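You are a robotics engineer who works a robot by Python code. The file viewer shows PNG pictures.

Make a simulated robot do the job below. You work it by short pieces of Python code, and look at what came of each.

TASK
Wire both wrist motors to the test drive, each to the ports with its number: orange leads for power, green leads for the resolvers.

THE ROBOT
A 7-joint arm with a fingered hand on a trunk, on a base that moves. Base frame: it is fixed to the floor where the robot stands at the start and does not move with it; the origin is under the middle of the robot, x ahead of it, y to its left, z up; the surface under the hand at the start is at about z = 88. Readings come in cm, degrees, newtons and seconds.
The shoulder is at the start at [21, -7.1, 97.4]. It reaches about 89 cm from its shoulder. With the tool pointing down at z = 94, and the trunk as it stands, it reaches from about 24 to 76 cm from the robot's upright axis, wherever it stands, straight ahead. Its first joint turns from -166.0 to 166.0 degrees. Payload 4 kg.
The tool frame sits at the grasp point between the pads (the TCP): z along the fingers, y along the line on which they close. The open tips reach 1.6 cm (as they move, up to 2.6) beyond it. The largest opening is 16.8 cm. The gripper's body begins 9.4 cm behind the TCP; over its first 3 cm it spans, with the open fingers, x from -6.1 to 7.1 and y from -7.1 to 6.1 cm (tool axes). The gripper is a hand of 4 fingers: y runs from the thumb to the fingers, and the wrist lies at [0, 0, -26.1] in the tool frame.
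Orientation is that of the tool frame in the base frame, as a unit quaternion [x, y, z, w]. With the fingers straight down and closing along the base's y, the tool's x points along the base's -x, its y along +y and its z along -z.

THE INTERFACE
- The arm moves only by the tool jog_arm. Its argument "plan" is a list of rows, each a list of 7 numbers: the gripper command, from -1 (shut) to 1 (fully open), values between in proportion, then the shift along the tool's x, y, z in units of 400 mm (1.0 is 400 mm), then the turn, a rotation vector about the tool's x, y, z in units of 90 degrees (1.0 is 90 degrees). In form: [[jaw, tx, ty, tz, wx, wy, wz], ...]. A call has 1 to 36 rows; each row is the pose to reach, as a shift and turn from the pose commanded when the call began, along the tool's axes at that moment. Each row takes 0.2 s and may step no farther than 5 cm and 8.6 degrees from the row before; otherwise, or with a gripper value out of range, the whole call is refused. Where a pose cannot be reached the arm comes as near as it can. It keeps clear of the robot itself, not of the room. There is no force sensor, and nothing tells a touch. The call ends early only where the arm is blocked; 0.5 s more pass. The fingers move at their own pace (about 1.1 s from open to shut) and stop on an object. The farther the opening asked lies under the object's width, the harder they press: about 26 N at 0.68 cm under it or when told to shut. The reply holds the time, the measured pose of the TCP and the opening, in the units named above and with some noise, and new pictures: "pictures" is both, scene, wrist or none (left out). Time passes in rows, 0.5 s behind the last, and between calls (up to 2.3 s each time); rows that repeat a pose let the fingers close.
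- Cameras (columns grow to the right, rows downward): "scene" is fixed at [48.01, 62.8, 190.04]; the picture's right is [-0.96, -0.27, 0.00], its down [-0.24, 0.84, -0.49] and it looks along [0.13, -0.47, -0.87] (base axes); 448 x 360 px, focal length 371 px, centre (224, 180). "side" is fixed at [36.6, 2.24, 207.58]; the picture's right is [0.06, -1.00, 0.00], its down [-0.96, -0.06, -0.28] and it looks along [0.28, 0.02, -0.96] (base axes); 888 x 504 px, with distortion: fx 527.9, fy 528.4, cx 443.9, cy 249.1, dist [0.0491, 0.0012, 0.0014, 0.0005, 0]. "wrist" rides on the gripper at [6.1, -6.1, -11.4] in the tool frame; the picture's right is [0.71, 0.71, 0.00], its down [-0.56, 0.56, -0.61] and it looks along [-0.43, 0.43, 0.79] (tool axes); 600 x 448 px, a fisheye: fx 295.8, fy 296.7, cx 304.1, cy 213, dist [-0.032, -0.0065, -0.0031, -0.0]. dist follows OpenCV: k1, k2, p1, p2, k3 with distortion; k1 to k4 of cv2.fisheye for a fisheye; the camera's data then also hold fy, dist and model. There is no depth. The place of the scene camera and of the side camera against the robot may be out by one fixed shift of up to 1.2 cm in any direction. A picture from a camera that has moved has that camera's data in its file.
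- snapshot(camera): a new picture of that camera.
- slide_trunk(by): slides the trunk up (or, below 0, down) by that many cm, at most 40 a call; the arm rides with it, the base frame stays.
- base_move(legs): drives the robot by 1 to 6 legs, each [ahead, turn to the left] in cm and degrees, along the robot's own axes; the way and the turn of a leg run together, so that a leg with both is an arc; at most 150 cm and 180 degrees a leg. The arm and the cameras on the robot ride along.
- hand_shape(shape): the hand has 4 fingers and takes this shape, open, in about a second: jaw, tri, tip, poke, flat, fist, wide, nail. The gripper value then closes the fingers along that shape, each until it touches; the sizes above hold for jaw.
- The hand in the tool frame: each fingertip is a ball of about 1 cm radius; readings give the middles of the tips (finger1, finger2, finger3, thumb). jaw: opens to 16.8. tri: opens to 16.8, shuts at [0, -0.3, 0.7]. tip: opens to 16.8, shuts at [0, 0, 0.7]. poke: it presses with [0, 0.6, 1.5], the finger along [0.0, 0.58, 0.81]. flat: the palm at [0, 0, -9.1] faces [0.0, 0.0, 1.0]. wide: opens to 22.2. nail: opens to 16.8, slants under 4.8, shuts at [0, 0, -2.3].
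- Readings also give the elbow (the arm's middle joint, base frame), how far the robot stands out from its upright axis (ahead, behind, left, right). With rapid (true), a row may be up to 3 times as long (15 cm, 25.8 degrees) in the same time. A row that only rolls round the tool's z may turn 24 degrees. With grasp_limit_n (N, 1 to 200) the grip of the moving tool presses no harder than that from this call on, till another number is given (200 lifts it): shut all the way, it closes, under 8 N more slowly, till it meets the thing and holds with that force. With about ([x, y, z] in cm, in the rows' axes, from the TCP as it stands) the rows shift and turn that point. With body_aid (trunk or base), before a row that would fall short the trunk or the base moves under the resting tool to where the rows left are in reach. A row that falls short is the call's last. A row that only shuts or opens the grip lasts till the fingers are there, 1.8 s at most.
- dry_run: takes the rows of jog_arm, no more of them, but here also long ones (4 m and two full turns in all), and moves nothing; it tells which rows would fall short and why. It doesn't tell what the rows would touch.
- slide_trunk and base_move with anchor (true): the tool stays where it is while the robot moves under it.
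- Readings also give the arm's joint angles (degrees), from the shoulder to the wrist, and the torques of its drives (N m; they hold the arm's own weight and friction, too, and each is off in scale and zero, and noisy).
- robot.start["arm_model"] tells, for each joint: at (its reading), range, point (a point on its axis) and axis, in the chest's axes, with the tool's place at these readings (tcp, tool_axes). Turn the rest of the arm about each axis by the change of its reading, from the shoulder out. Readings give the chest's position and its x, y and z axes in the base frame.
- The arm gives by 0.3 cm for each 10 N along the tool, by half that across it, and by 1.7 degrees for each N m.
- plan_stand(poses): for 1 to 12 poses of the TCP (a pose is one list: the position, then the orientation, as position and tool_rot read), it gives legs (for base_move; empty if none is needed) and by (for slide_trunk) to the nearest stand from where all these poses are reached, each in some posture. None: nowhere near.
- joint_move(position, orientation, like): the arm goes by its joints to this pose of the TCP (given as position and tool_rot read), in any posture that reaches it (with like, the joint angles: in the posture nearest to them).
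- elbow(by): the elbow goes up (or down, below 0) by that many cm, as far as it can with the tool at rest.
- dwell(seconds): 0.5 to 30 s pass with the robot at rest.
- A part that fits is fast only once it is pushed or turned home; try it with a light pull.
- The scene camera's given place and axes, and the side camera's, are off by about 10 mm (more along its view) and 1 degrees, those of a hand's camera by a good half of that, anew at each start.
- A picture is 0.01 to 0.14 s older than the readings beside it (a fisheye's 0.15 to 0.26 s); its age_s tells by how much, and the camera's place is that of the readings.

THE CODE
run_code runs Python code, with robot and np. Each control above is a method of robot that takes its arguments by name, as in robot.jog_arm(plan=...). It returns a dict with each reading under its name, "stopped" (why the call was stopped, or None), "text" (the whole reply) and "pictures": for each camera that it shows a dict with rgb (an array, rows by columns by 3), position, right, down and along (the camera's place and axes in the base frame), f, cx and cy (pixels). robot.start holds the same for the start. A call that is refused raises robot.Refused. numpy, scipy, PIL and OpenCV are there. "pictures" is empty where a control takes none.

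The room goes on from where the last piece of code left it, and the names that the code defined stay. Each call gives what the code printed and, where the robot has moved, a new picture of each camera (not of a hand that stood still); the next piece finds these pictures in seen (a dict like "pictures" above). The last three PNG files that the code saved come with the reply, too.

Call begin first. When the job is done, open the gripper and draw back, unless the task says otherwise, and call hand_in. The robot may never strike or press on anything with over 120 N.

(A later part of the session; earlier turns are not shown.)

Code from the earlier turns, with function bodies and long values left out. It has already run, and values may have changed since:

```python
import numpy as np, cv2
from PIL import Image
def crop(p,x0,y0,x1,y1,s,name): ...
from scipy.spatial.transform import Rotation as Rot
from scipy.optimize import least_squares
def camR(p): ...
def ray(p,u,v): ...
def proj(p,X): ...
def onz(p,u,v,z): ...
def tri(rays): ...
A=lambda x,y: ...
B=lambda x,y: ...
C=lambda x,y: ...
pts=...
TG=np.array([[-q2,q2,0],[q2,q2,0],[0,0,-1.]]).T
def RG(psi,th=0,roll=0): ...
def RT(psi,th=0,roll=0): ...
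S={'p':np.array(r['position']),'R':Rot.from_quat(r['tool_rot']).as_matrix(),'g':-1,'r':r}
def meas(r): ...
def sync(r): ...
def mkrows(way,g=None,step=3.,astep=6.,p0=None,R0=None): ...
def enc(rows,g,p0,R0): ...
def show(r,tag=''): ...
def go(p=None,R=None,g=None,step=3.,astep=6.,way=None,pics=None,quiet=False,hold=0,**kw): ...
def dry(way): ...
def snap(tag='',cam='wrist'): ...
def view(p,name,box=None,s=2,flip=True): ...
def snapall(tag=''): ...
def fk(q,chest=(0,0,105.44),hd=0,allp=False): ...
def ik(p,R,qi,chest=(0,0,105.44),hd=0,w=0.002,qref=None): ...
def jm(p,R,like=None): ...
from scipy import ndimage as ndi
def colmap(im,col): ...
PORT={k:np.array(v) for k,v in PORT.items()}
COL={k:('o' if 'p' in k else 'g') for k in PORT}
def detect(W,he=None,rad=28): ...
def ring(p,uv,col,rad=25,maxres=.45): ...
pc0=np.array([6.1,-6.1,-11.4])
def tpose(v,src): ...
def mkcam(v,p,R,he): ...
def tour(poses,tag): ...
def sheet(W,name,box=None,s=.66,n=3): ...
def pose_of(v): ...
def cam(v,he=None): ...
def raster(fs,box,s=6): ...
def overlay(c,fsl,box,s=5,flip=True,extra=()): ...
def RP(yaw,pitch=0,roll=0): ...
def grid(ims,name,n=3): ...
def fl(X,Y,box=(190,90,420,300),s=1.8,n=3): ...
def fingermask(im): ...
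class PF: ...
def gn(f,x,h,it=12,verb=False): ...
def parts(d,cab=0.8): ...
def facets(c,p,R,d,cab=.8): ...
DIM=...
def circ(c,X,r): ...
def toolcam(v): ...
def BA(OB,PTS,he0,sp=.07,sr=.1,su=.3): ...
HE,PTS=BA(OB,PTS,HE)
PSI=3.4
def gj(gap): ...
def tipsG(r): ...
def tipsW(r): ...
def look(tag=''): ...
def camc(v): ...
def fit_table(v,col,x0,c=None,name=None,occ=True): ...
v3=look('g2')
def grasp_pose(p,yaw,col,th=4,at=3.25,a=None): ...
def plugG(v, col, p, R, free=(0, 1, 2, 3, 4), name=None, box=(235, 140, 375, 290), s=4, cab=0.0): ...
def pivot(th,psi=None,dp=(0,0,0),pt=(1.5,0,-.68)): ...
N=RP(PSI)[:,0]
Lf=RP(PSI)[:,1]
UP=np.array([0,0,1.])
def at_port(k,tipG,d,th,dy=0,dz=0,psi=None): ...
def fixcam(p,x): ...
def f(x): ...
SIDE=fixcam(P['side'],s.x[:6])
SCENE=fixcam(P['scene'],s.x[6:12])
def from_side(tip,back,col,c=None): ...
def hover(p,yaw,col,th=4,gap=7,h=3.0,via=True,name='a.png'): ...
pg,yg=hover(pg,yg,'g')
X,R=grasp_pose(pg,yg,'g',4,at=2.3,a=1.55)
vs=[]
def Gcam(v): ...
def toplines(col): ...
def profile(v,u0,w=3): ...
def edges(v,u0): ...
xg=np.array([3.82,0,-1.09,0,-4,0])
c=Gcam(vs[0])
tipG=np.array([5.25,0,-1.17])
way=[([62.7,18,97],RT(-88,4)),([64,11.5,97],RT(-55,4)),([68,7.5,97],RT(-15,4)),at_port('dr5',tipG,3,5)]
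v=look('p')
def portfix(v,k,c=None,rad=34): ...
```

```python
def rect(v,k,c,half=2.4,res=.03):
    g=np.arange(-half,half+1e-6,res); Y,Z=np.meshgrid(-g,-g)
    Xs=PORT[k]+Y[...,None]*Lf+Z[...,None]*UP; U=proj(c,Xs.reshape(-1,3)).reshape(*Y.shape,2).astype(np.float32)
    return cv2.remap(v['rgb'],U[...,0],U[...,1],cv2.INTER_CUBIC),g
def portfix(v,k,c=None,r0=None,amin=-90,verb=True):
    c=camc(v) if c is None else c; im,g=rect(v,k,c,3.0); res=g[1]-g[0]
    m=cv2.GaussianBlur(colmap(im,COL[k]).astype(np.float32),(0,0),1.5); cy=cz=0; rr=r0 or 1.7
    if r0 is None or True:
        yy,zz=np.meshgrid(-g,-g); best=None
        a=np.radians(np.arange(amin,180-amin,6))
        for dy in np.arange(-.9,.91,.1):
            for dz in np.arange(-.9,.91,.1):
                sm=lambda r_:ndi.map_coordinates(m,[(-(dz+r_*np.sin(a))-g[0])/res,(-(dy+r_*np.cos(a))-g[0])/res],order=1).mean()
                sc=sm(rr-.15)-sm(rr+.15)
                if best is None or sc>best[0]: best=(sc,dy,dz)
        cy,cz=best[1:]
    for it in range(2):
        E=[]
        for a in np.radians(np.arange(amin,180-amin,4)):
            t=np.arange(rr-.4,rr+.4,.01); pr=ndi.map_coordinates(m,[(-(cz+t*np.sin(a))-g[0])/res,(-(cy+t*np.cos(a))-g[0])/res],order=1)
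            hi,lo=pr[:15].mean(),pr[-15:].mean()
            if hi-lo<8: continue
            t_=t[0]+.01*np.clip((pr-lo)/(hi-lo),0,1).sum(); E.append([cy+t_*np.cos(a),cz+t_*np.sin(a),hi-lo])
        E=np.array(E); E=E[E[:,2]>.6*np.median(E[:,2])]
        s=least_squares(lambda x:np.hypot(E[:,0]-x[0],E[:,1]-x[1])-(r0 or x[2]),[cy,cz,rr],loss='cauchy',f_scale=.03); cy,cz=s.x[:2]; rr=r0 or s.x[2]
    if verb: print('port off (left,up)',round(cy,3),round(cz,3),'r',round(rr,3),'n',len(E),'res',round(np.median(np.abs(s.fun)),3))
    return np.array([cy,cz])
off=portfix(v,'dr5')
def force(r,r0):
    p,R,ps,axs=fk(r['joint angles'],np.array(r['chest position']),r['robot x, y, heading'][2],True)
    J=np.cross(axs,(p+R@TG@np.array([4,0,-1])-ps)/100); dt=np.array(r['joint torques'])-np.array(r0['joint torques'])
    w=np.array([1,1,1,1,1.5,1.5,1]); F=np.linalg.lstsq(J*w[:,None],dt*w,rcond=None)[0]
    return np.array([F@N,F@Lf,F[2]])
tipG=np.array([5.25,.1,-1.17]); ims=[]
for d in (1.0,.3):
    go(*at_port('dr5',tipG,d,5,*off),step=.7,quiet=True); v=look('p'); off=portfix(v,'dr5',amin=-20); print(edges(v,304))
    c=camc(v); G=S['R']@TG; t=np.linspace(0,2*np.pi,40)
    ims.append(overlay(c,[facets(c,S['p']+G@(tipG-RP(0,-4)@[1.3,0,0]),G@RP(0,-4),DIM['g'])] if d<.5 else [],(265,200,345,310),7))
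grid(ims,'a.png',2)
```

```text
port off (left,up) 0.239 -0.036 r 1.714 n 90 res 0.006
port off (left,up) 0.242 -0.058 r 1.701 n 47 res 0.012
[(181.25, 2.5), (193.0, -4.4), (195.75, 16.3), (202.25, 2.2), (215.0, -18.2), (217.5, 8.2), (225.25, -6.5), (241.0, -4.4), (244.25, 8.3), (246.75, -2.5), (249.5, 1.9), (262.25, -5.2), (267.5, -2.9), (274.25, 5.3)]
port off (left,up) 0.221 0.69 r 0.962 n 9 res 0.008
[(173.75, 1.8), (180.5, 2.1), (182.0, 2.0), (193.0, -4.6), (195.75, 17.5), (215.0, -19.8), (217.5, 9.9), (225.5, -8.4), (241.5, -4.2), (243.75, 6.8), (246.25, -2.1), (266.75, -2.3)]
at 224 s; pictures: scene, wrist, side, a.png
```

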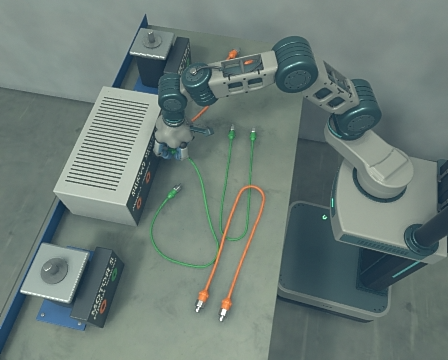

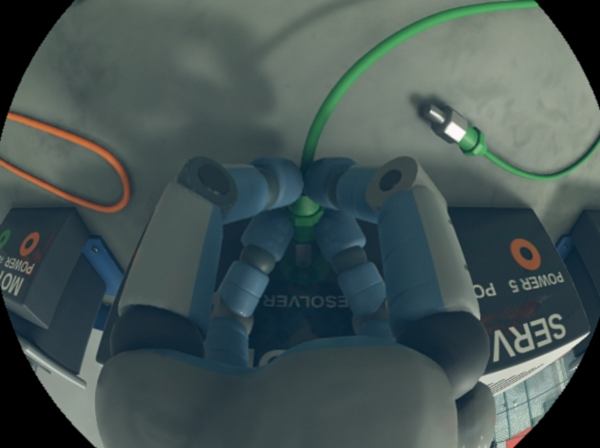

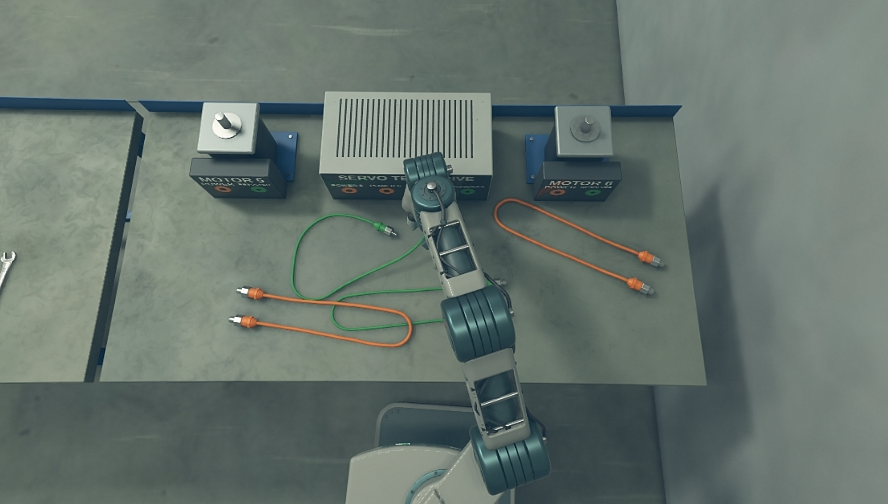

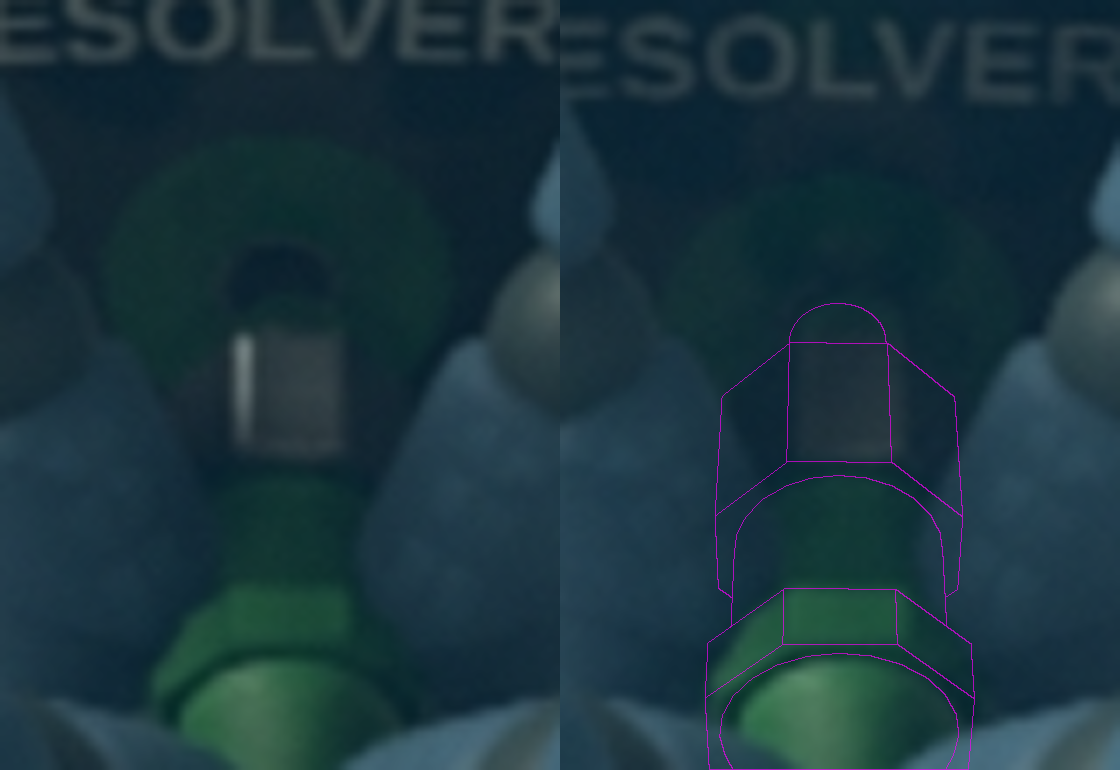

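```python
off=np.array([.24,-.05])
def feed(k,tipG,ds,th,off,Fmax=12,r0=None,psi=None):
    r0=r0 or S['r']; e0=meas(r0)[0]-S['p']
    for d in ds:
        r=go(*at_port(k,tipG,d,th,*off,psi=psi),quiet=True); F=force(r,r0); e=meas(r)[0]-S['p']
        print('d %.2f'%d,'F',np.round(F,1),'err',np.array([e@N,e@Lf,e[2]]),'tips',tipsG(r)[[1,2]].ravel())
        if np.linalg.norm(F)>Fmax: break
    return d
r0=S['r']
d=feed('dr5',tipG,np.arange(.15,-1.0,-.15),5,off,10,r0)
v=look(); print(edges(v,304))
def bright(im,g=.6): return (255*(np.clip(im.astype(float)/np.percentile(im,99.5),0,1))**g).astype(np.uint8)
Image.fromarray(bright(view(v,None,(200,160,410,350),4))).save('a.png')
```

```text
d 0.15 F [ 0.3  0.1 -0.4] err [ 0.01 -0.19  0.04] tips [ 1.5   1.47 -0.65  1.49 -1.51 -0.58]
d 0.00 F [-0.3 -0.7  1.2] err [ 0.03 -0.13 -0.07] tips [ 1.5   1.47 -0.65  1.49 -1.51 -0.58]
d -0.15 F [ 1.2 -0.7  1.2] err [-0.01 -0.15  0.06] tips [ 1.5   1.47 -0.65  1.49 -1.51 -0.58]
d -0.30 F [ 3.9 -0.7  0.7] err [-0.05 -0.01 -0.01] tips [ 1.5   1.47 -0.65  1.51 -1.36 -0.63]
d -0.45 F [ 5.1 -0.3  1.3] err [-0.06 -0.21  0.05] tips [ 1.5   1.47 -0.65  1.51 -1.36 -0.63]
d -0.60 F [ 4.  -0.4  1.8] err [-0.14 -0.14 -0.11] tips [ 1.38  1.45 -0.58  1.51 -1.36 -0.63]
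d -0.75 F [ 6.  -0.4  1.1] err [-0.27 -0.15 -0.1 ] tips [ 1.38  1.45 -0.58  1.51 -1.36 -0.63]
d -0.90 F [10.8  0.2  0.8] err [-0.39 -0.15 -0.1 ] tips [ 1.38  1.45 -0.58  1.51 -1.36 -0.63]
[(192.25, -2.9), (195.5, 13.7), (214.75, -15.5), (217.0, 7.7), (224.75, -8.0), (240.75, -4.9), (243.0, 2.7), (261.5, -2.2)]
at 229 s; pictures: scene, wrist, side, a.png
```

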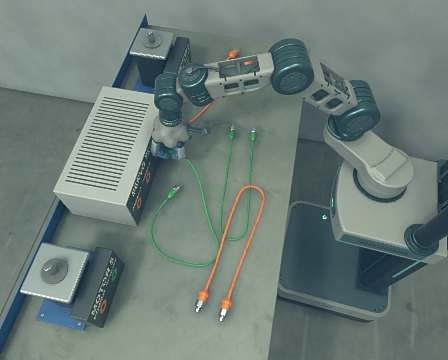

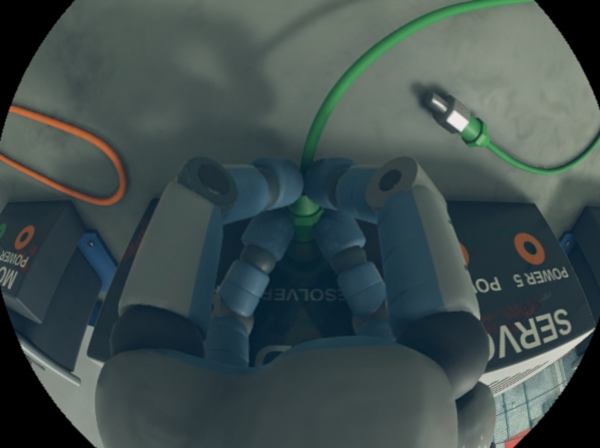

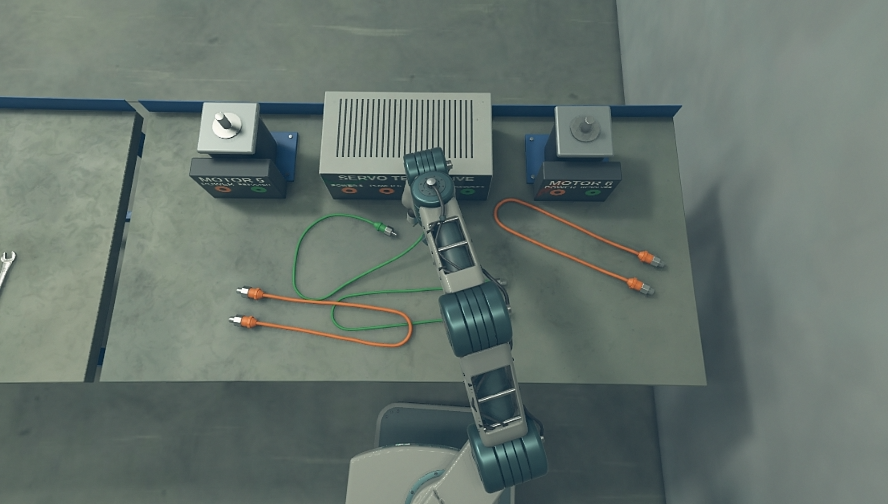

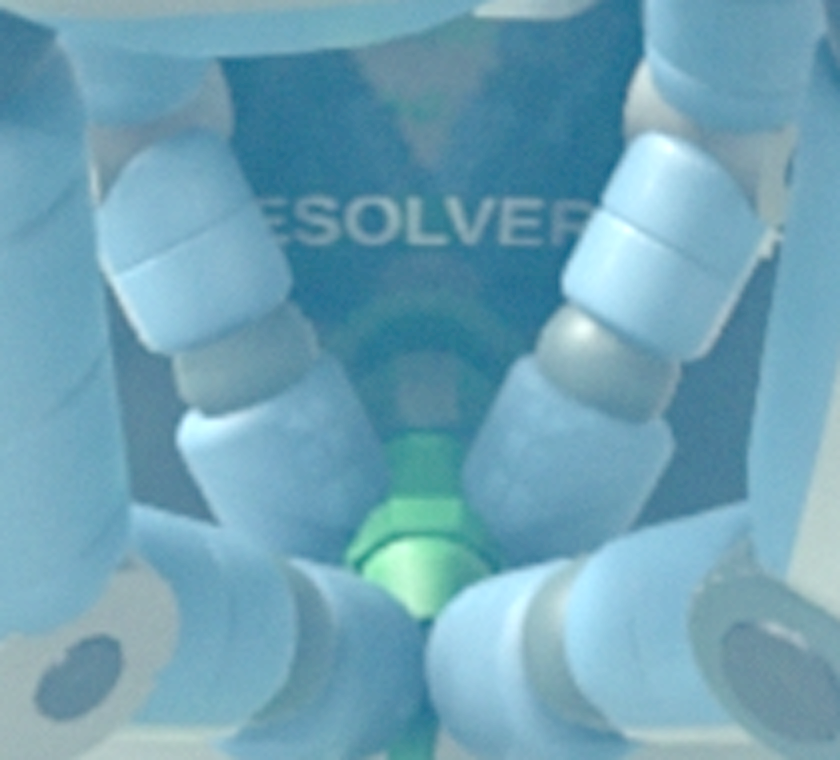

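```python
go(*at_port('dr5',tipG,-.55,5,*off),quiet=True)
r=go(g=gj(2.15),hold=4,quiet=True); print(tipsG(r).ravel(),force(r,r0))
v1=look(); print(edges(v1,304))
for th in (9,13,17):
    r=go(*pivot(th,pt=(1.5,0,-.8)),astep=2,quiet=True); print(th,tipsG(r).ravel(),force(r,r0),meas(r)[0]-S['p'])
v2=look(); print(edges(v2,304))
grid([bright(view(v,None,(245,170,365,310),5)) for v in (v1,v2)],'a.png',2)
```

```text
[-1.39  1.39 -0.73  1.56  1.56 -0.72  1.56 -1.54 -0.75 -1.43 -1.39 -0.65] [ 0.34 -0.59 -0.01]
[(172.75, 3.1), (176.75, 2.7), (190.0, -14.1), (192.5, 18.7), (199.25, 2.0), (212.25, -18.5), (214.25, 7.4), (222.5, -6.3), (238.25, -3.2), (241.0, 3.1), (259.0, -3.6)]
9 [-1.39  1.39 -0.73  1.47  1.48 -0.62  1.47 -1.51 -0.66 -1.43 -1.39 -0.65] [-1.29 -0.3  -1.27] [ 0.1  -0.08 -0.02]
13 [-1.39  1.39 -0.73  1.47  1.48 -0.62  1.47 -1.51 -0.66 -1.43 -1.39 -0.65] [-0.4  -0.63 -0.88] [ 0.06 -0.15 -0.01]
17 [-1.39  1.39 -0.73  1.47  1.48 -0.62  1.47 -1.51 -0.66 -1.43 -1.39 -0.65] [-0.88 -0.12 -1.41] [ 0.12 -0.11 -0.15]
[(171.25, 2.2), (174.0, 2.6), (177.25, 1.8), (180.25, 2.2), (192.5, -16.0), (195.5, 13.9), (213.5, -10.7), (216.25, 8.5), (223.5, -4.0), (235.5, -4.3), (238.0, 10.8), (240.0, -6.8), (253.5, -2.7), (270.5, -3.1), (282.0, 19.8), (284.25, -6.5)]
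at 236 s; pictures: scene, wrist, side, a.png
```

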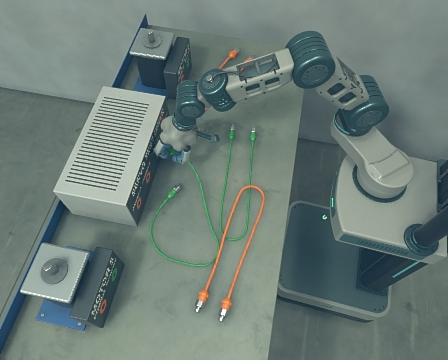

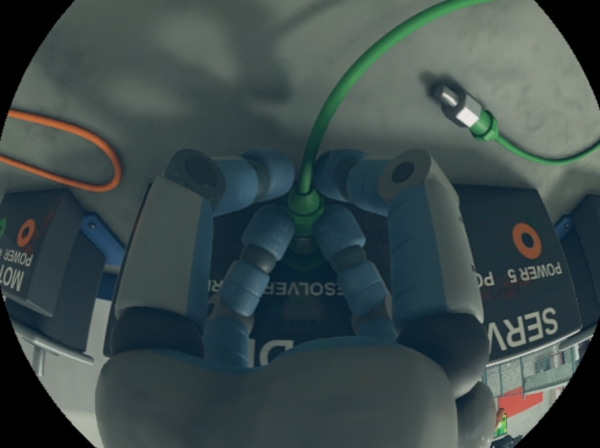

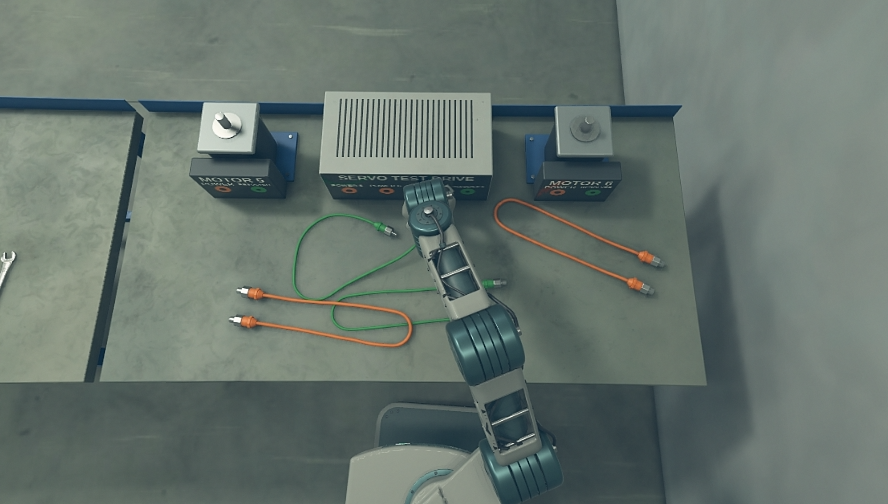

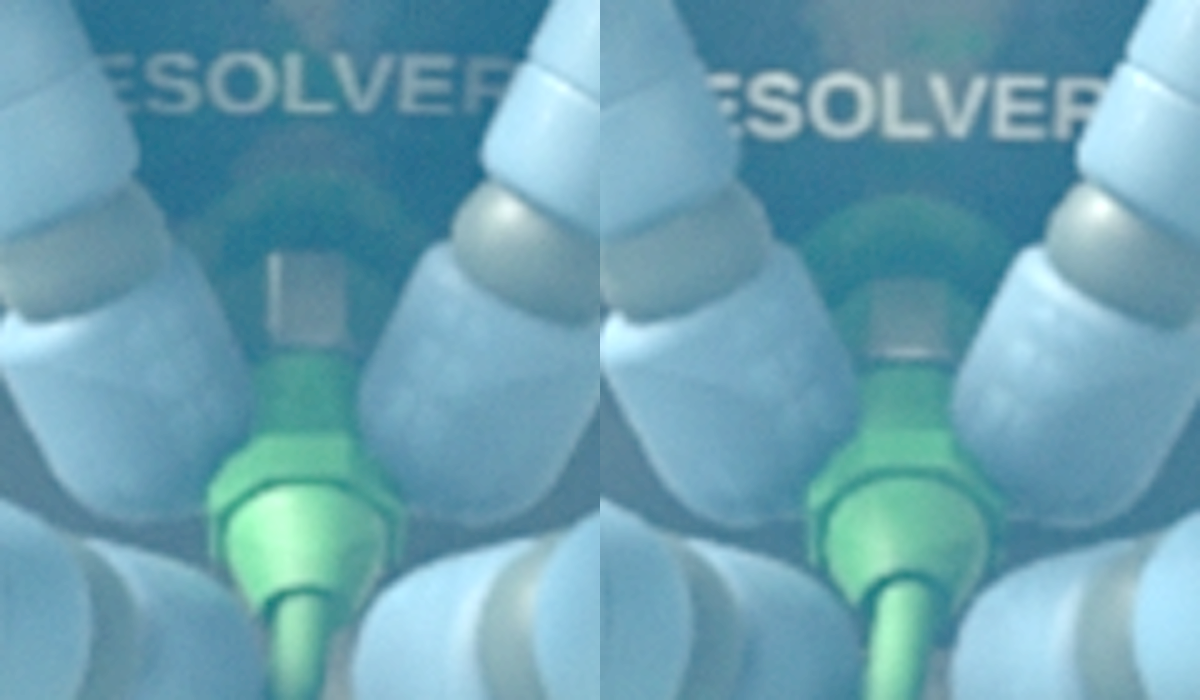

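```python
r=go(g=gj(1.4),hold=4,quiet=True); print(tipsG(r).ravel(),force(r,r0)); v1=look(); print(edges(v1,304))
def push(ds,Fmax,r0,p0=None,dirn=None):
    p0=S['p'].copy() if p0 is None else p0; dirn=N if dirn is None else dirn
    for d in ds:
        r=go(p0+dirn*d,quiet=True); F=force(r,r0); e=meas(r)[0]-S['p']
        print('d %.2f'%d,'F',np.round(F,1),'adv %.2f'%((meas(r)[0]-p0)@dirn),'err',np.array([e@N,e@Lf,e[2]]),'tips',tipsG(r)[[1,2]].ravel())
        if np.linalg.norm(F)>Fmax: break
    return d
pA=S['p'].copy()
push(np.arange(.15,1.8,.15),18,r0)
v2=look(); print(edges(v2,304))
grid([bright(view(v,None,(245,170,365,310),5)) for v in (v1,v2)],'a.png',2)
```

```text
[-1.07  1.05 -0.51  1.41  1.46 -0.74  1.39 -1.39 -0.67 -1.12 -1.05 -0.48] [ 0.54  0.06 -2.7 ]
[(194.25, -8.8), (197.0, 10.2), (215.0, -8.5), (217.25, 8.3), (219.75, -2.6), (224.75, -2.3), (236.25, -4.4), (238.5, 5.9), (241.25, -2.2), (253.75, -2.4), (270.25, -2.6), (282.0, 21.1), (284.0, -9.9)]
d 0.15 F [ 3.9  0.6 -3.1] adv 0.08 err [-0.07 -0.1  -0.13] tips [ 1.41  1.46 -0.74  1.39 -1.39 -0.67]
d 0.30 F [ 6.5 -0.  -2.2] adv 0.11 err [-0.19 -0.13 -0.12] tips [ 1.5   1.46 -0.6   1.39 -1.39 -0.67]
d 0.45 F [ 8.6 -0.2 -2.4] adv 0.14 err [-0.31 -0.14 -0.11] tips [ 1.5   1.46 -0.6   1.39 -1.39 -0.67]
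d 0.60 F [10.2 -0.2 -2.4] adv 0.23 err [-0.37 -0.21  0.2 ] tips [ 1.5   1.46 -0.6   1.39 -1.39 -0.67]
d 0.75 F [13.3  0.4 -3.2] adv 0.28 err [-0.47 -0.2   0.2 ] tips [ 1.5   1.46 -0.6   1.39 -1.39 -0.67]
d 0.90 F [15.7  0.1 -3.3] adv 0.22 err [-0.68 -0.11 -0.04] tips [ 1.5   1.46 -0.6   1.44 -1.44 -0.59]
d 1.05 F [18.4  0.8 -3.7] adv 0.37 err [-0.68 -0.31  0.03] tips [ 1.36  1.34 -0.58  1.44 -1.44 -0.59]
[(184.0, 2.0), (193.25, -7.8), (196.0, 13.2), (214.0, -9.0), (216.75, 6.6), (223.5, -2.7), (235.5, -4.6), (238.0, 10.4), (240.0, -7.3), (253.25, -3.7), (280.0, 12.5), (282.5, -6.2)]
at 242 s; pictures: scene, wrist, side, a.png
```

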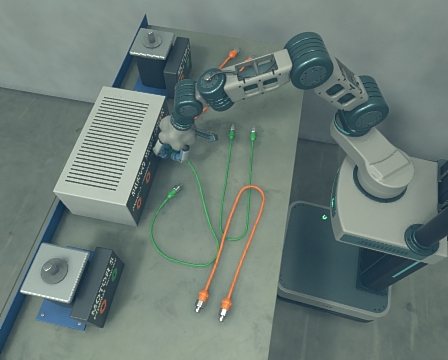

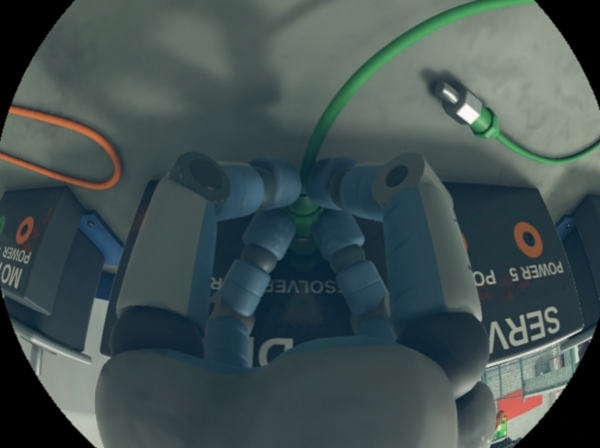

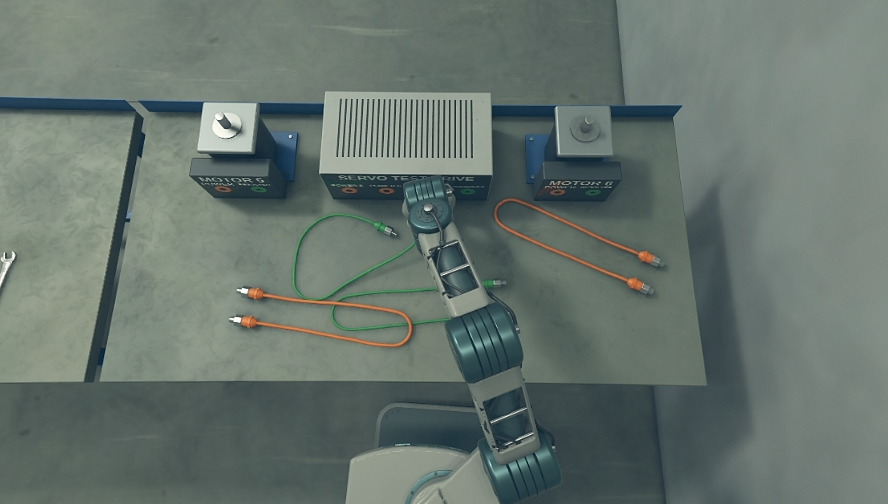

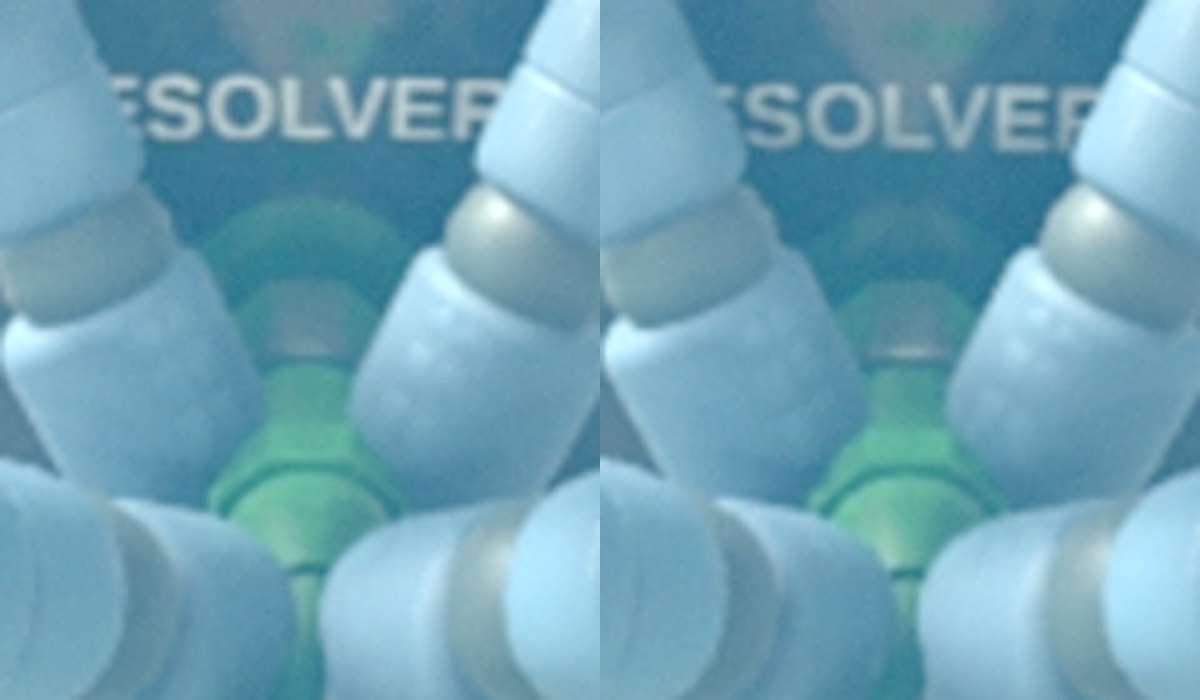

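```python
show(S['r'])
# edges: cone end, collar back(+), collar front(-), nut back(+), nut front(-)
ref=proj(Gcam(vs[0]),toplines('g')@RP(0,-4).T+[3.87,0,-1.09])[::-1,1][:5]; BIAS={'g':np.array([194.5,216,224,242.25,260])-ref}; print(BIAS)
def pitchfit(v,col,e,fw=None):
    c=Gcam(v); e=np.array(e,float); ok=~np.isnan(e)
    def f(x):
        Rp=RP(0,x[2]); p=np.array([x[0],0,x[1]]); w=p+Rp@[-2.4,0,0]
        return np.r_[((proj(c,toplines(col)@Rp.T+p)[::-1,1][:5]+BIAS[col])-e)[ok]/.4,(w[0]-(fw or 1.5))/.12]
    s=least_squares(f,[3.9,-1.1,-4]); x=s.x; print('nut front',x[:2],'pitch',round(x[2],1),'waist',(np.array([x[0],0,x[1]])+RP(0,x[2])@[-2.4,0,0]),'res',s.fun*.4); return x
pitchfit(v2,'g',[195.75,217.25,225.5,243.75,261.25]); pitchfit(v2,'g',[196,216.75,223.5,238,253.25])
push(np.arange(1.2,2.6,.15),30,r0,pA)
v3=look(); print(edges(v3,304)); show(S['r'])
grid([bright(view(v,None,(245,170,365,310),5)) for v in (v2,v3)],'a.png',2)
```

```text
t 241.8 p [77.62  7.25 94.54] psi,roll,th [ 3.6   0.07 16.06] err [-0.66 -0.35  0.04] gap 2.03 q [44.5, -69.5, 38.7, 76.3, 9.0, 49.7, -31.3] chest 110.22 
{'g': array([-0.59,  0.09,  0.12,  0.09,  0.72])}
nut front [ 3.88 -0.99] pitch -4.0 waist [ 1.49  0.   -0.83] res [ 0.04  0.12 -0.13 -0.13  0.1  -0.04]
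nut front [ 3.82 -1.74] pitch -12.3 waist [ 1.48  0.   -1.23] res [ 0.18 -0.18 -0.23  0.4  -0.17 -0.07]
d 1.20 F [21.1  1.2 -3.8] adv 0.42 err [-0.78 -0.26  0.17] tips [ 1.36  1.34 -0.58  1.3  -1.27 -0.58]
d 1.35 F [17.1  0.8 -3.8] adv 0.77 err [-0.58 -0.11  0.1 ] tips [ 1.36  1.34 -0.58  1.41 -1.39 -0.62]
d 1.50 F [19.1  0.4 -3.9] adv 0.81 err [-0.69 -0.12  0.1 ] tips [ 1.36  1.34 -0.58  1.36 -1.33 -0.62]
d 1.65 F [21.8  0.7 -5.7] adv 0.82 err [-0.83 -0.12  0.1 ] tips [ 1.36  1.34 -0.58  1.36 -1.33 -0.62]
d 1.80 F [23.6  0.7 -4.8] adv 0.84 err [-0.96 -0.18  0.15] tips [ 1.36  1.34 -0.58  1.36 -1.33 -0.62]
!! t 244.1 p [78.11  7.42 94.67] psi,roll,th [ 3.62 -0.11 15.59] err [-1.07 -0.23  0.17] gap 2.07 q [43.2, -67.7, 39.7, 74.5, 8.9, 51.0, -31.8] chest 110.14 
t: 244.1
position: [78.11, 7.42, 94.67]
tool_rot: [0.35, 0.927, 0.055, 0.124]
finger_gap: 2.07
shape: jaw
fingertips: [[1.5, -0.01, 0.51], [-0.02, 1.91, 0.58], [-1.9, 0.02, 0.62], [0.08, -1.54, 0.39]]
joint angles: [43.2, -67.7, 39.7, 74.5, 8.9, 51.0, -31.8]
joint torques: [0.92, 4.13, -18.28, -13.6, 1.42, -6.7, -0.19]
elbow: [45.6, -3.25, 128.01]
joints allow a turn about the tool's z of: [200.0, -140.0]
trunk travel left (down, up): [-58.3, 0.7]
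robot x, y, heading: [10.03, -0.04, -0.0]
stands out: [73.0, 25.5, 26.7, 26.7]
chest position: [9.69, -0.11, 110.14]
chest axes: [[1.0, 0.0004, 0.0027], [-0.0004, 1.0, 0.0001], [-0.0027, -0.0001, 1.0]]
Traceback (most recent call last):
  File "code36", line 12, in <module>
    push(np.arange(1.2,2.6,.15),30,r0,pA)
    ~~~~^^^^^^^^^^^^^^^^^^^^^^^^^^^^^^^^^
  File "code35", line 6, in push
    r=go(p0+dirn*d,quiet=True); F=force(r,r0); e=meas(r)[0]-S['p']
  File "code4", line 42, in go
    show(r,'!!'); print(r['text']); sync(r); raise RuntimeError('stopped')
                                             ^^^^^^^^^^^^^^^^^^^^^^^^^^^^^
RuntimeError: stopped
at 244 s; pictures: scene, wrist, side
```

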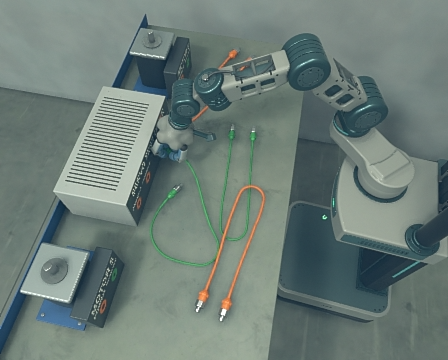

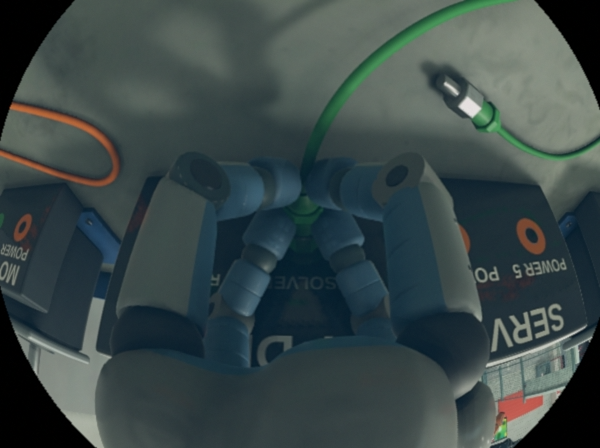

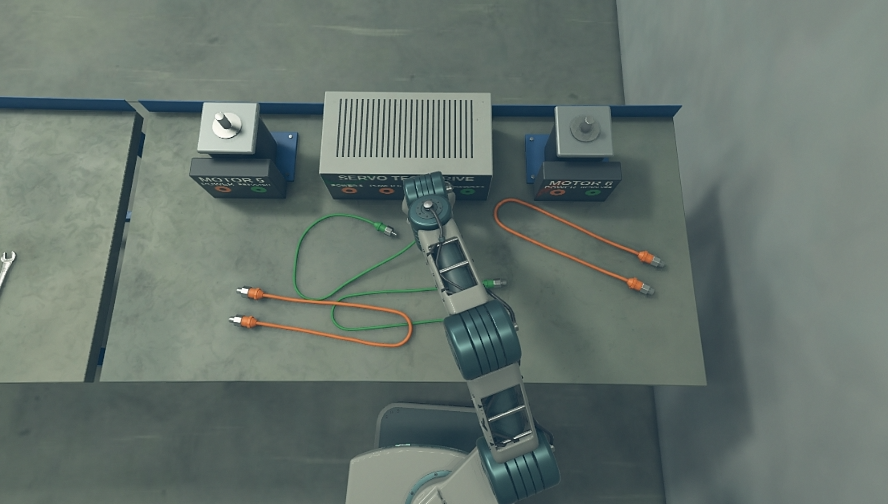

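```python
S['p'],S['R']=pA+N*1.95,RT(PSI,17)
def go(p=None,R=None,g=None,step=3.,astep=6.,way=None,pics=None,quiet=False,hold=0,tol=1.0,**kw):
    if way is None: way=[(S['p'] if p is None else p,S['R'] if R is None else R)]
    if g is not None: S['g']=g
    rows=mkrows(way,step=step,astep=astep); rows+= [rows[-1]]*hold
    while rows:
        n=1
        while n<min(36,len(rows)) and np.linalg.norm(Rot.from_matrix(S['R'].T@rows[n][1]).as_rotvec())<2.8: n+=1
        ch,rows=rows[:n],rows[n:]
        r=robot.jog_arm(plan=enc(ch,S['g'],S['p'],S['R']),**kw)
        S['p'],S['R']=ch[-1]; S['r']=r
        if r['stopped'] or 'out of reach' in r['text']:
            show(r,'!!'); print(r['text']); sync(r); raise RuntimeError('stopped')
        if np.linalg.norm(meas(r)[0]-S['p'])>tol:
            show(r,'!!'); raise RuntimeError('lag')
    if not quiet: show(r)
    return r
def push(ds,Fmax,r0,p0=None,dirn=None):
    p0=S['p'].copy() if p0 is None else p0; dirn=N if dirn is None else dirn; log=[]
    for d in ds:
        r=go(p0+dirn*d,quiet=True,tol=2.5); F=force(r,r0); e=meas(r)[0]-S['p']; adv=(meas(r)[0]-p0)@dirn; log.append((d,F,adv))
        print('d %.2f'%d,'F',np.round(F,1),'adv %.2f'%adv,'tips',tipsG(r)[[1,2]].ravel())
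        if np.linalg.norm(F)>Fmax: break
    return log
push([1.5,1.1,.8,.6,.45,.3],30,r0,pA); v3=look(); print(edges(v3,304))
push([.75],30,r0,pA)
go(g=gj(4.2),hold=4,quiet=True); v4=look()
go(S['p']-N*1+UP*3,quiet=True,step=1); go(S['p']-N*3+UP*2,g=gj(9),quiet=True); v5=look()
grid([bright(view(v3,None,(245,170,365,310),4)),bright(view(v4,None,(245,170,365,310),4)),bright(view(v5,None,(245,150,365,290),4))],'a.png',3)
```

```text
d 1.50 F [17.9 -0.2 -4.6] adv 0.85 tips [ 1.36  1.34 -0.58  1.36 -1.33 -0.62]
d 1.10 F [10.1 -0.  -3.9] adv 0.83 tips [ 1.36  1.34 -0.58  1.36 -1.33 -0.62]
d 0.80 F [ 2.3 -0.9 -1.4] adv 0.81 tips [ 1.36  1.34 -0.58  1.36 -1.33 -0.62]
d 0.60 F [-2.4 -1.3 -3.1] adv 0.79 tips [ 1.36  1.34 -0.58  1.43 -1.44 -0.71]
d 0.45 F [-5.4 -1.7 -1.4] adv 0.74 tips [ 1.38  1.31 -0.73  1.43 -1.44 -0.71]
d 0.30 F [-7.3 -1.1 -2.7] adv 0.73 tips [ 1.46  1.38 -0.7   1.43 -1.44 -0.71]
[(183.5, 2.7), (193.75, -4.8), (196.5, 9.4), (211.5, 2.0), (214.25, -9.0), (216.75, 7.8), (219.5, -2.7), (223.5, -2.3), (235.25, -4.4), (237.5, 4.8), (239.75, -4.1), (251.75, -3.0), (275.5, 11.7), (278.25, -4.7), (281.25, 2.1)]
d 0.75 F [ 1.2 -0.3 -2.7] adv 0.75 tips [ 1.36  1.35 -0.6   1.48 -1.33 -0.66]
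at 255 s; pictures: scene, wrist, side, a.png
```

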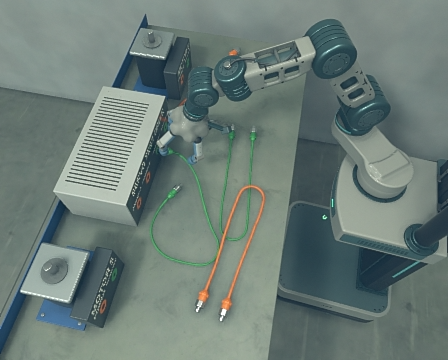

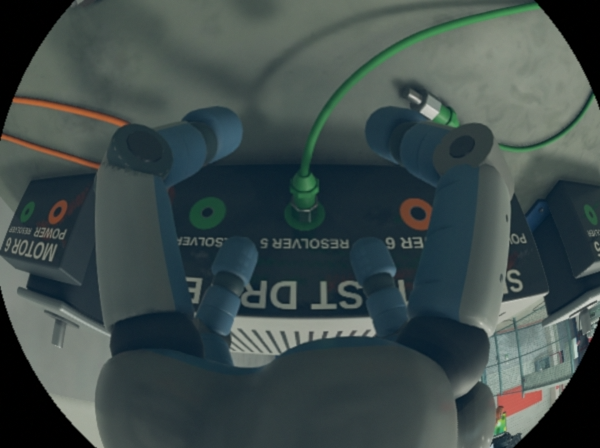

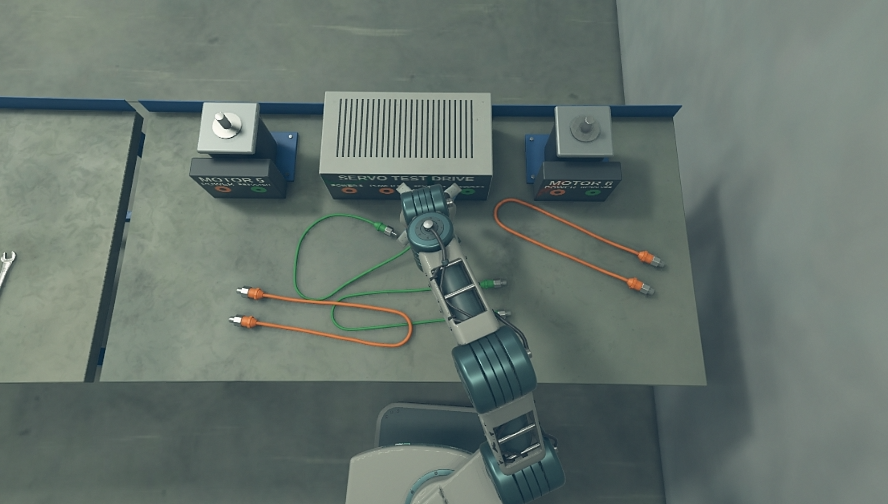

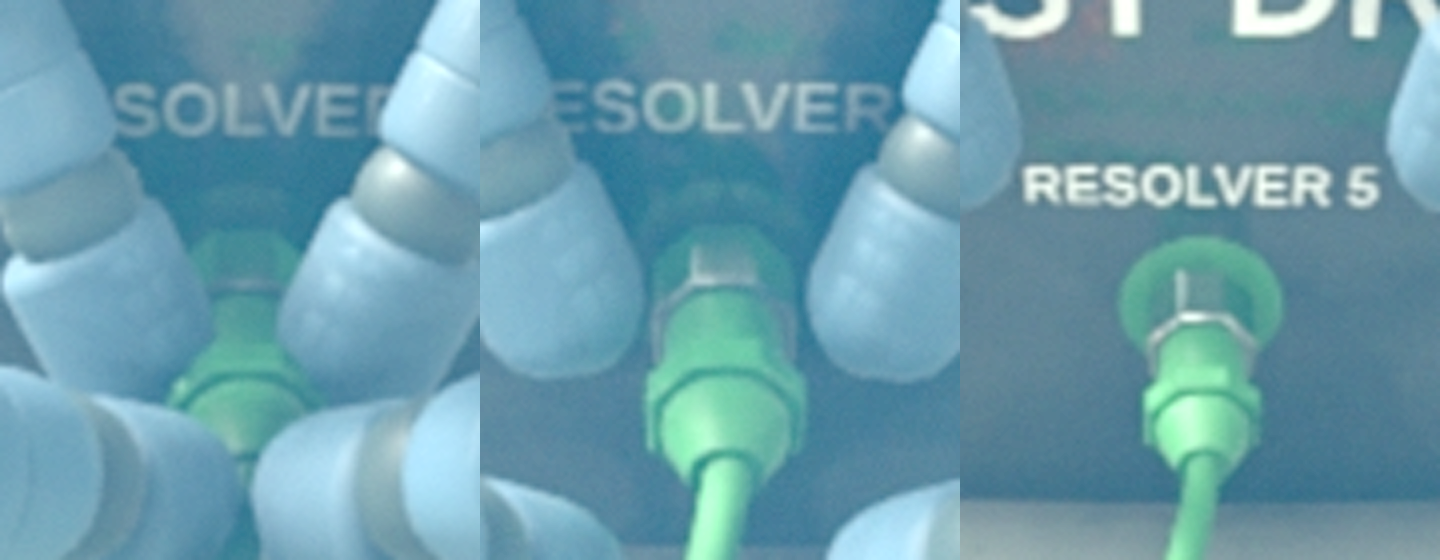

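```python
def seatview(k,psi,name=None,th=20,dist=6,dz=3):
    G=RG(psi,th); X=PORT[k]-N*2-RP(psi)[:,0]*dist+UP*dz
    go(X,G@TG.T,g=gj(9),quiet=True); v=look('seat'); return seatim(v,k)
def seatim(v,k,s=5):
    c=cam(v); u=np.round(proj(c,PORT[k]-N*2)).astype(int); t=np.linspace(0,2*np.pi,40)
    box=(u[0]-50,u[1]-40,u[0]+50,u[1]+40)
    a=overlay(c,[facets(c,PORT[k]-[0,0,.03],RP(PSI),DIM[COL[k]]*np.r_[0.001,np.ones(11)])],box,s,extra=[proj(c,PORT[k]-[0,0,.03]+1.71*(np.outer(np.cos(t),Lf)+np.outer(np.sin(t),UP)))])
    return np.hstack([bright(overlay(c,[],box,s)),a])
go(S['p']-N*2+UP*1,quiet=True)
Image.fromarray(seatview('dr5',55)).save('a.png')
pg,yg=from_side((397.5,236.5),(374,223.5),'g'); print(pg,yg)
X,R=grasp_pose(pg,yg,'g',4,at=2.3,a=1.55); cp=X+R@(pc0+HE[:3]); print(X,cp,'clear of face',(PORT['dp5']-cp)@N,(PORT['dp5']-X)@N)
s_=snap('s','side'); crop(s_,280,170,520,340,4,'b.png')
```

```text
!! t 257.9 p [75.99  2.11 97.84] psi,roll,th [54.67 -1.95 21.85] err [-0.69 -0.54  0.66] gap 8.66 q [55.9, -62.9, 35.6, 76.7, -22.8, 49.2, -73.3] chest 109.8 
Traceback (most recent call last):
  File "code38", line 11, in <module>
    Image.fromarray(seatview('dr5',55)).save('a.png')
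                    ~~~~~~~~^^^^^^^^^^
  File "code38", line 4, in seatview
    go(X,G@TG.T,g=gj(9),quiet=True); v=look('seat'); return seatim(v,k)
    ~~^^^^^^^^^^^^^^^^^^^^^^^^^^^^^
  File "code37", line 16, in go
    show(r,'!!'); raise RuntimeError('lag')
                  ^^^^^^^^^^^^^^^^^^^^^^^^^
RuntimeError: lag
at 258 s; pictures: scene, wrist, side
```

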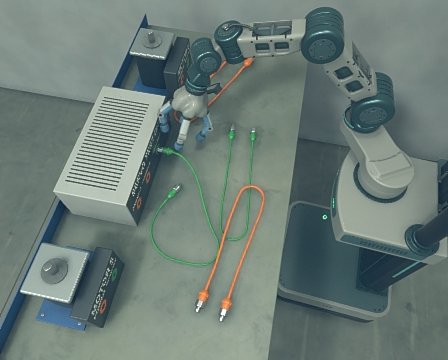

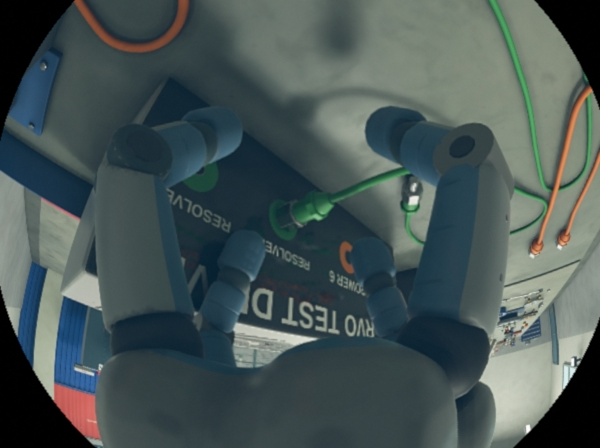

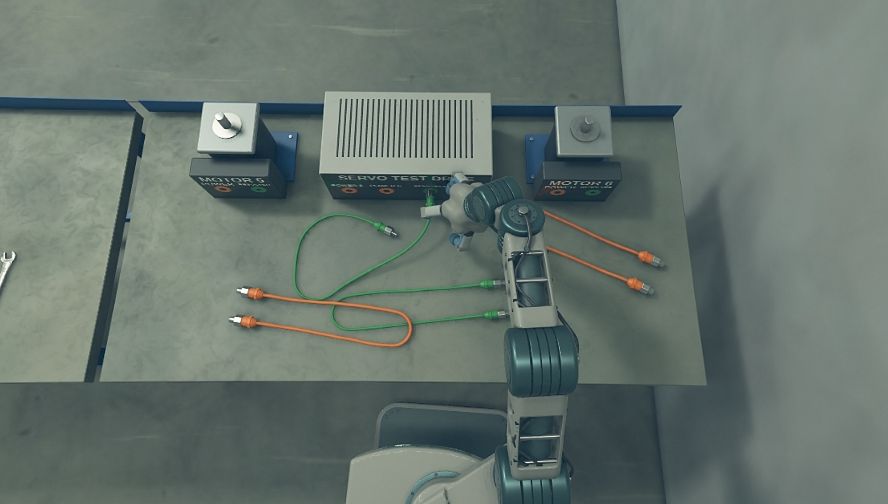

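```python
rb=S['r']
r=go(S['p']-N*3.5,quiet=True); print('force that was on it',force(rb,r))
# boxes in the panel frame (depth behind face, left, z)
O_=PORT['dr5']
def pf_(X): X=np.atleast_2d(X)-O_; return np.c_[X@N,X@Lf,X[:,2]+O_[2]]
for k,(a,c_) in pts.items():
    if k[:3] in('drv','m5B','m6B'): print(k,pf_(tri([ray(SIDE,*a),ray(SCENE,*c_)])[0]))
for nm,a,c_ in(('m5 box top L',A(80,380),C(262,962)),('m5 box top R',A(392,385),C(337,750)),('m6 box top L',B(535,395),C(527,222)),('m6 box top R',B(845,398),C(568,117)),
   ('m5 flange FL',A(110,290),C(212,905)),('m5 flange FR',A(336,293),C(266,757)),('m6 flange FL',B(590,305),C(497,172)),('m5 shaft',A(198,143),C(143,802))):
    print(nm,pf_(tri([ray(SIDE,*a),ray(SCENE,*c_)])[0]))
print({k:pf_(X)[0] for k,X in PORT.items()})
```

```text
force that was on it [17.75  3.72 -9.2 ]
drvTL [[  0.2   23.29 103.01]]
drvTR [[  0.37 -13.39 102.85]]
drvBL [[ 0.27 23.25 87.96]]
m5BR [[ 0.18 34.57 88.36]]
m6BL [[ -0.1  -24.59  89.05]]
m5 box top L [[  0.33  51.31 100.67]]
m5 box top R [[  0.27  34.74 100.93]]
m6 box top L [[  0.38 -24.65 100.88]]
m6 box top R [[  0.16 -41.22 100.94]]
m5 flange FL [[  3.97  48.61 104.3 ]]
m5 flange FR [[  4.39  37.18 103.73]]
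m6 flange FL [[  3.77 -26.92 104.98]]
m5 shaft [[ 10.2   43.22 108.29]]
{'m5p': array([-0.05, 46.95, 94.18]), 'm5r': array([-0.03, 38.97, 94.18]), 'dp5': array([-0.01, 18.49, 94.19]), 'dp6': array([ 0.01,  9.99, 94.18]), 'dr5': array([ 0.  ,  0.  , 94.18]), 'dr6': array([ 0.01, -8.5 , 94.18]), 'm6p': array([ -0.05, -28.97,  94.18]), 'm6r': array([ -0.07, -36.97,  94.18])}
at 259 s; pictures: scene, wrist, side
```

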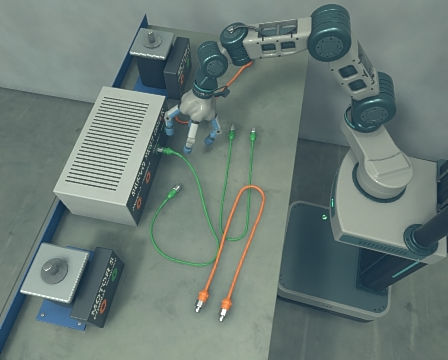

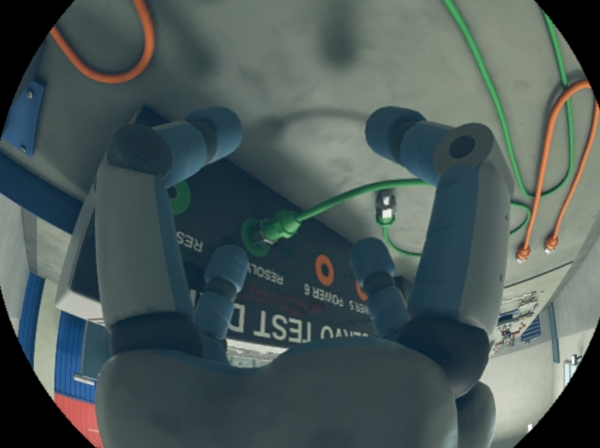

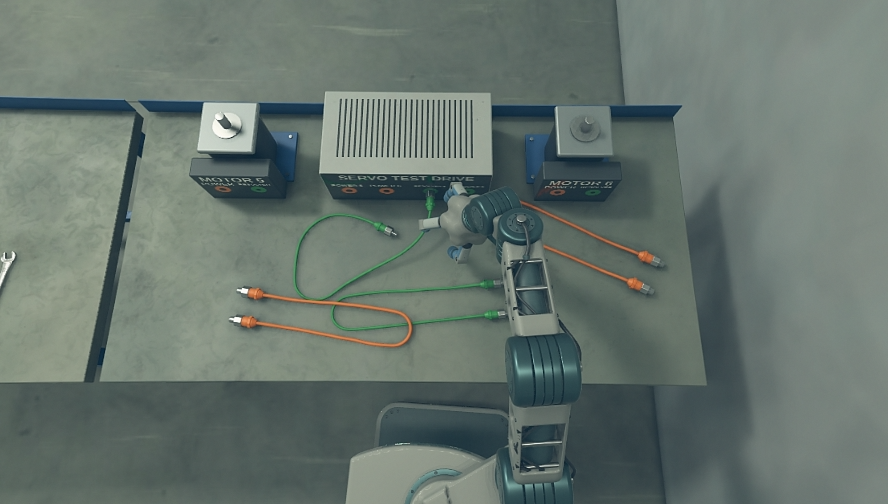

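```python
BOX=[(0,19,-13.5,23.5,80,103.1),(0,4.5,34.6,51.4,80,101),(3.8,16,36.8,49,80,105),(8,12,41,45,80,109),(0,4.5,-41.4,-24.6,80,101),(3.8,16,-39,-26.8,80,105),(8,12,-35,-31,80,109)]
DONE=['dr5']
def handsph(gap):
    r=max(gap,1.5)/2+.97; b=np.array([4.5,-10.7]); t=np.array([r,.7]); D=np.linalg.norm(t-b); u=(t-b)/D
    a=(6.5**2-6.08**2+D*D)/(2*D); h=np.sqrt(max(6.5**2-a*a,0)); k=b+u*a+h*np.array([u[1],-u[0]])
    L_=[(*(k+(t-k)*s),1.0+.2*(1-s)) for s in(1,.75,.5,.25,0)]+[(*(k+(b-k)*s),1.2+.5*s) for s in(.25,.5,.75,1)]+[(4.2,-13,2.2)]
    o=[(rr*np.cos(an),rr*np.sin(an),z,rad) for an in np.arange(4)*np.pi/2 for rr,z,rad in L_]
    o+=[(0,0,-14.5,5),(0,0,-20,4.5),(0,0,-26,6.5),(6.6,-6.3,-12,1.6),(7.6,-7.6,-13.2,2.),(7,-7,-15,1.8),(4.5,-4.5,-16,1.8)]
    return np.array(o)
def clear(p,R,gap,skip=()):
    H=handsph(gap); Q=pf_(p+H[:,:3]@R.T); best=(99,None)
    bx=[(b,'box%d'%i) for i,b in enumerate(BOX)]+[((-5,0,pf_(PORT[k])[0,1]-1.2,pf_(PORT[k])[0,1]+1.2,93,95.4),k) for k in DONE if k not in skip]
    for b,nm in bx:
        lo=np.array(b[::2]);hi=np.array(b[1::2]); d=np.linalg.norm(np.maximum(np.maximum(lo-Q,Q-hi),0),axis=1)-H[:,3]
        if d.min()<best[0]: best=(round(d.min(),2),nm,H[d.argmin()].round(1))
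    return best
def clearway(way,gap,skip=()):
    return min((clear(p,R,gap,skip) for p,R in mkrows(way,step=1,astep=3)),key=lambda x:x[0])
def safe(way,gap=None,lim=.5,skip=(),**kw):
    gap0=(S['g']+1)*8.4; gap=gap0 if gap is None else gap
    c=clearway(way,max(gap,gap0),skip)
    if c[0]<lim: raise RuntimeError('clearance %s'%(c,))
    t=dry(way)
    if not t.startswith('every'): raise RuntimeError(t[:300])
    return go(way=way,g=gj(gap),**kw)
print('was',clear(S['p']+N*3.5,S['R'],9),'now',clear(S['p'],S['R'],9))
v=look('seat'); Image.fromarray(seatim(v,'dr5')).save('a.png')
pg,yg=from_side((398,236.5),(374,224),'g'); print(pg,yg)
X,R=grasp_pose(pg,yg,'g',4,at=2.3,a=1.55); print(X,clear(X,R,4.4),clear(X+[0,0,3],R,7),clear(X+[0,0,9],R,7))
```

```text
was (np.float64(-1.15), 'box0', array([-7.1,  0. , -3.6,  1.2])) now (np.float64(1.79), 'box0', array([-7.6,  0. , -5. ,  1.2]))
[72.93 15.98 89.17] -114.436784623174
[74.54 19.53 89.91] (np.float64(-0.58), 'box0', array([  7.6,  -7.6, -13.2,   2. ])) (np.float64(-1.2), 'box0', array([ 7.1,  0. , -4.8,  1.2])) (np.float64(-1.0), 'box0', array([ 7.1,  0. , -4.8,  1.2]))
at 260 s; pictures: scene, wrist, side, a.png
```

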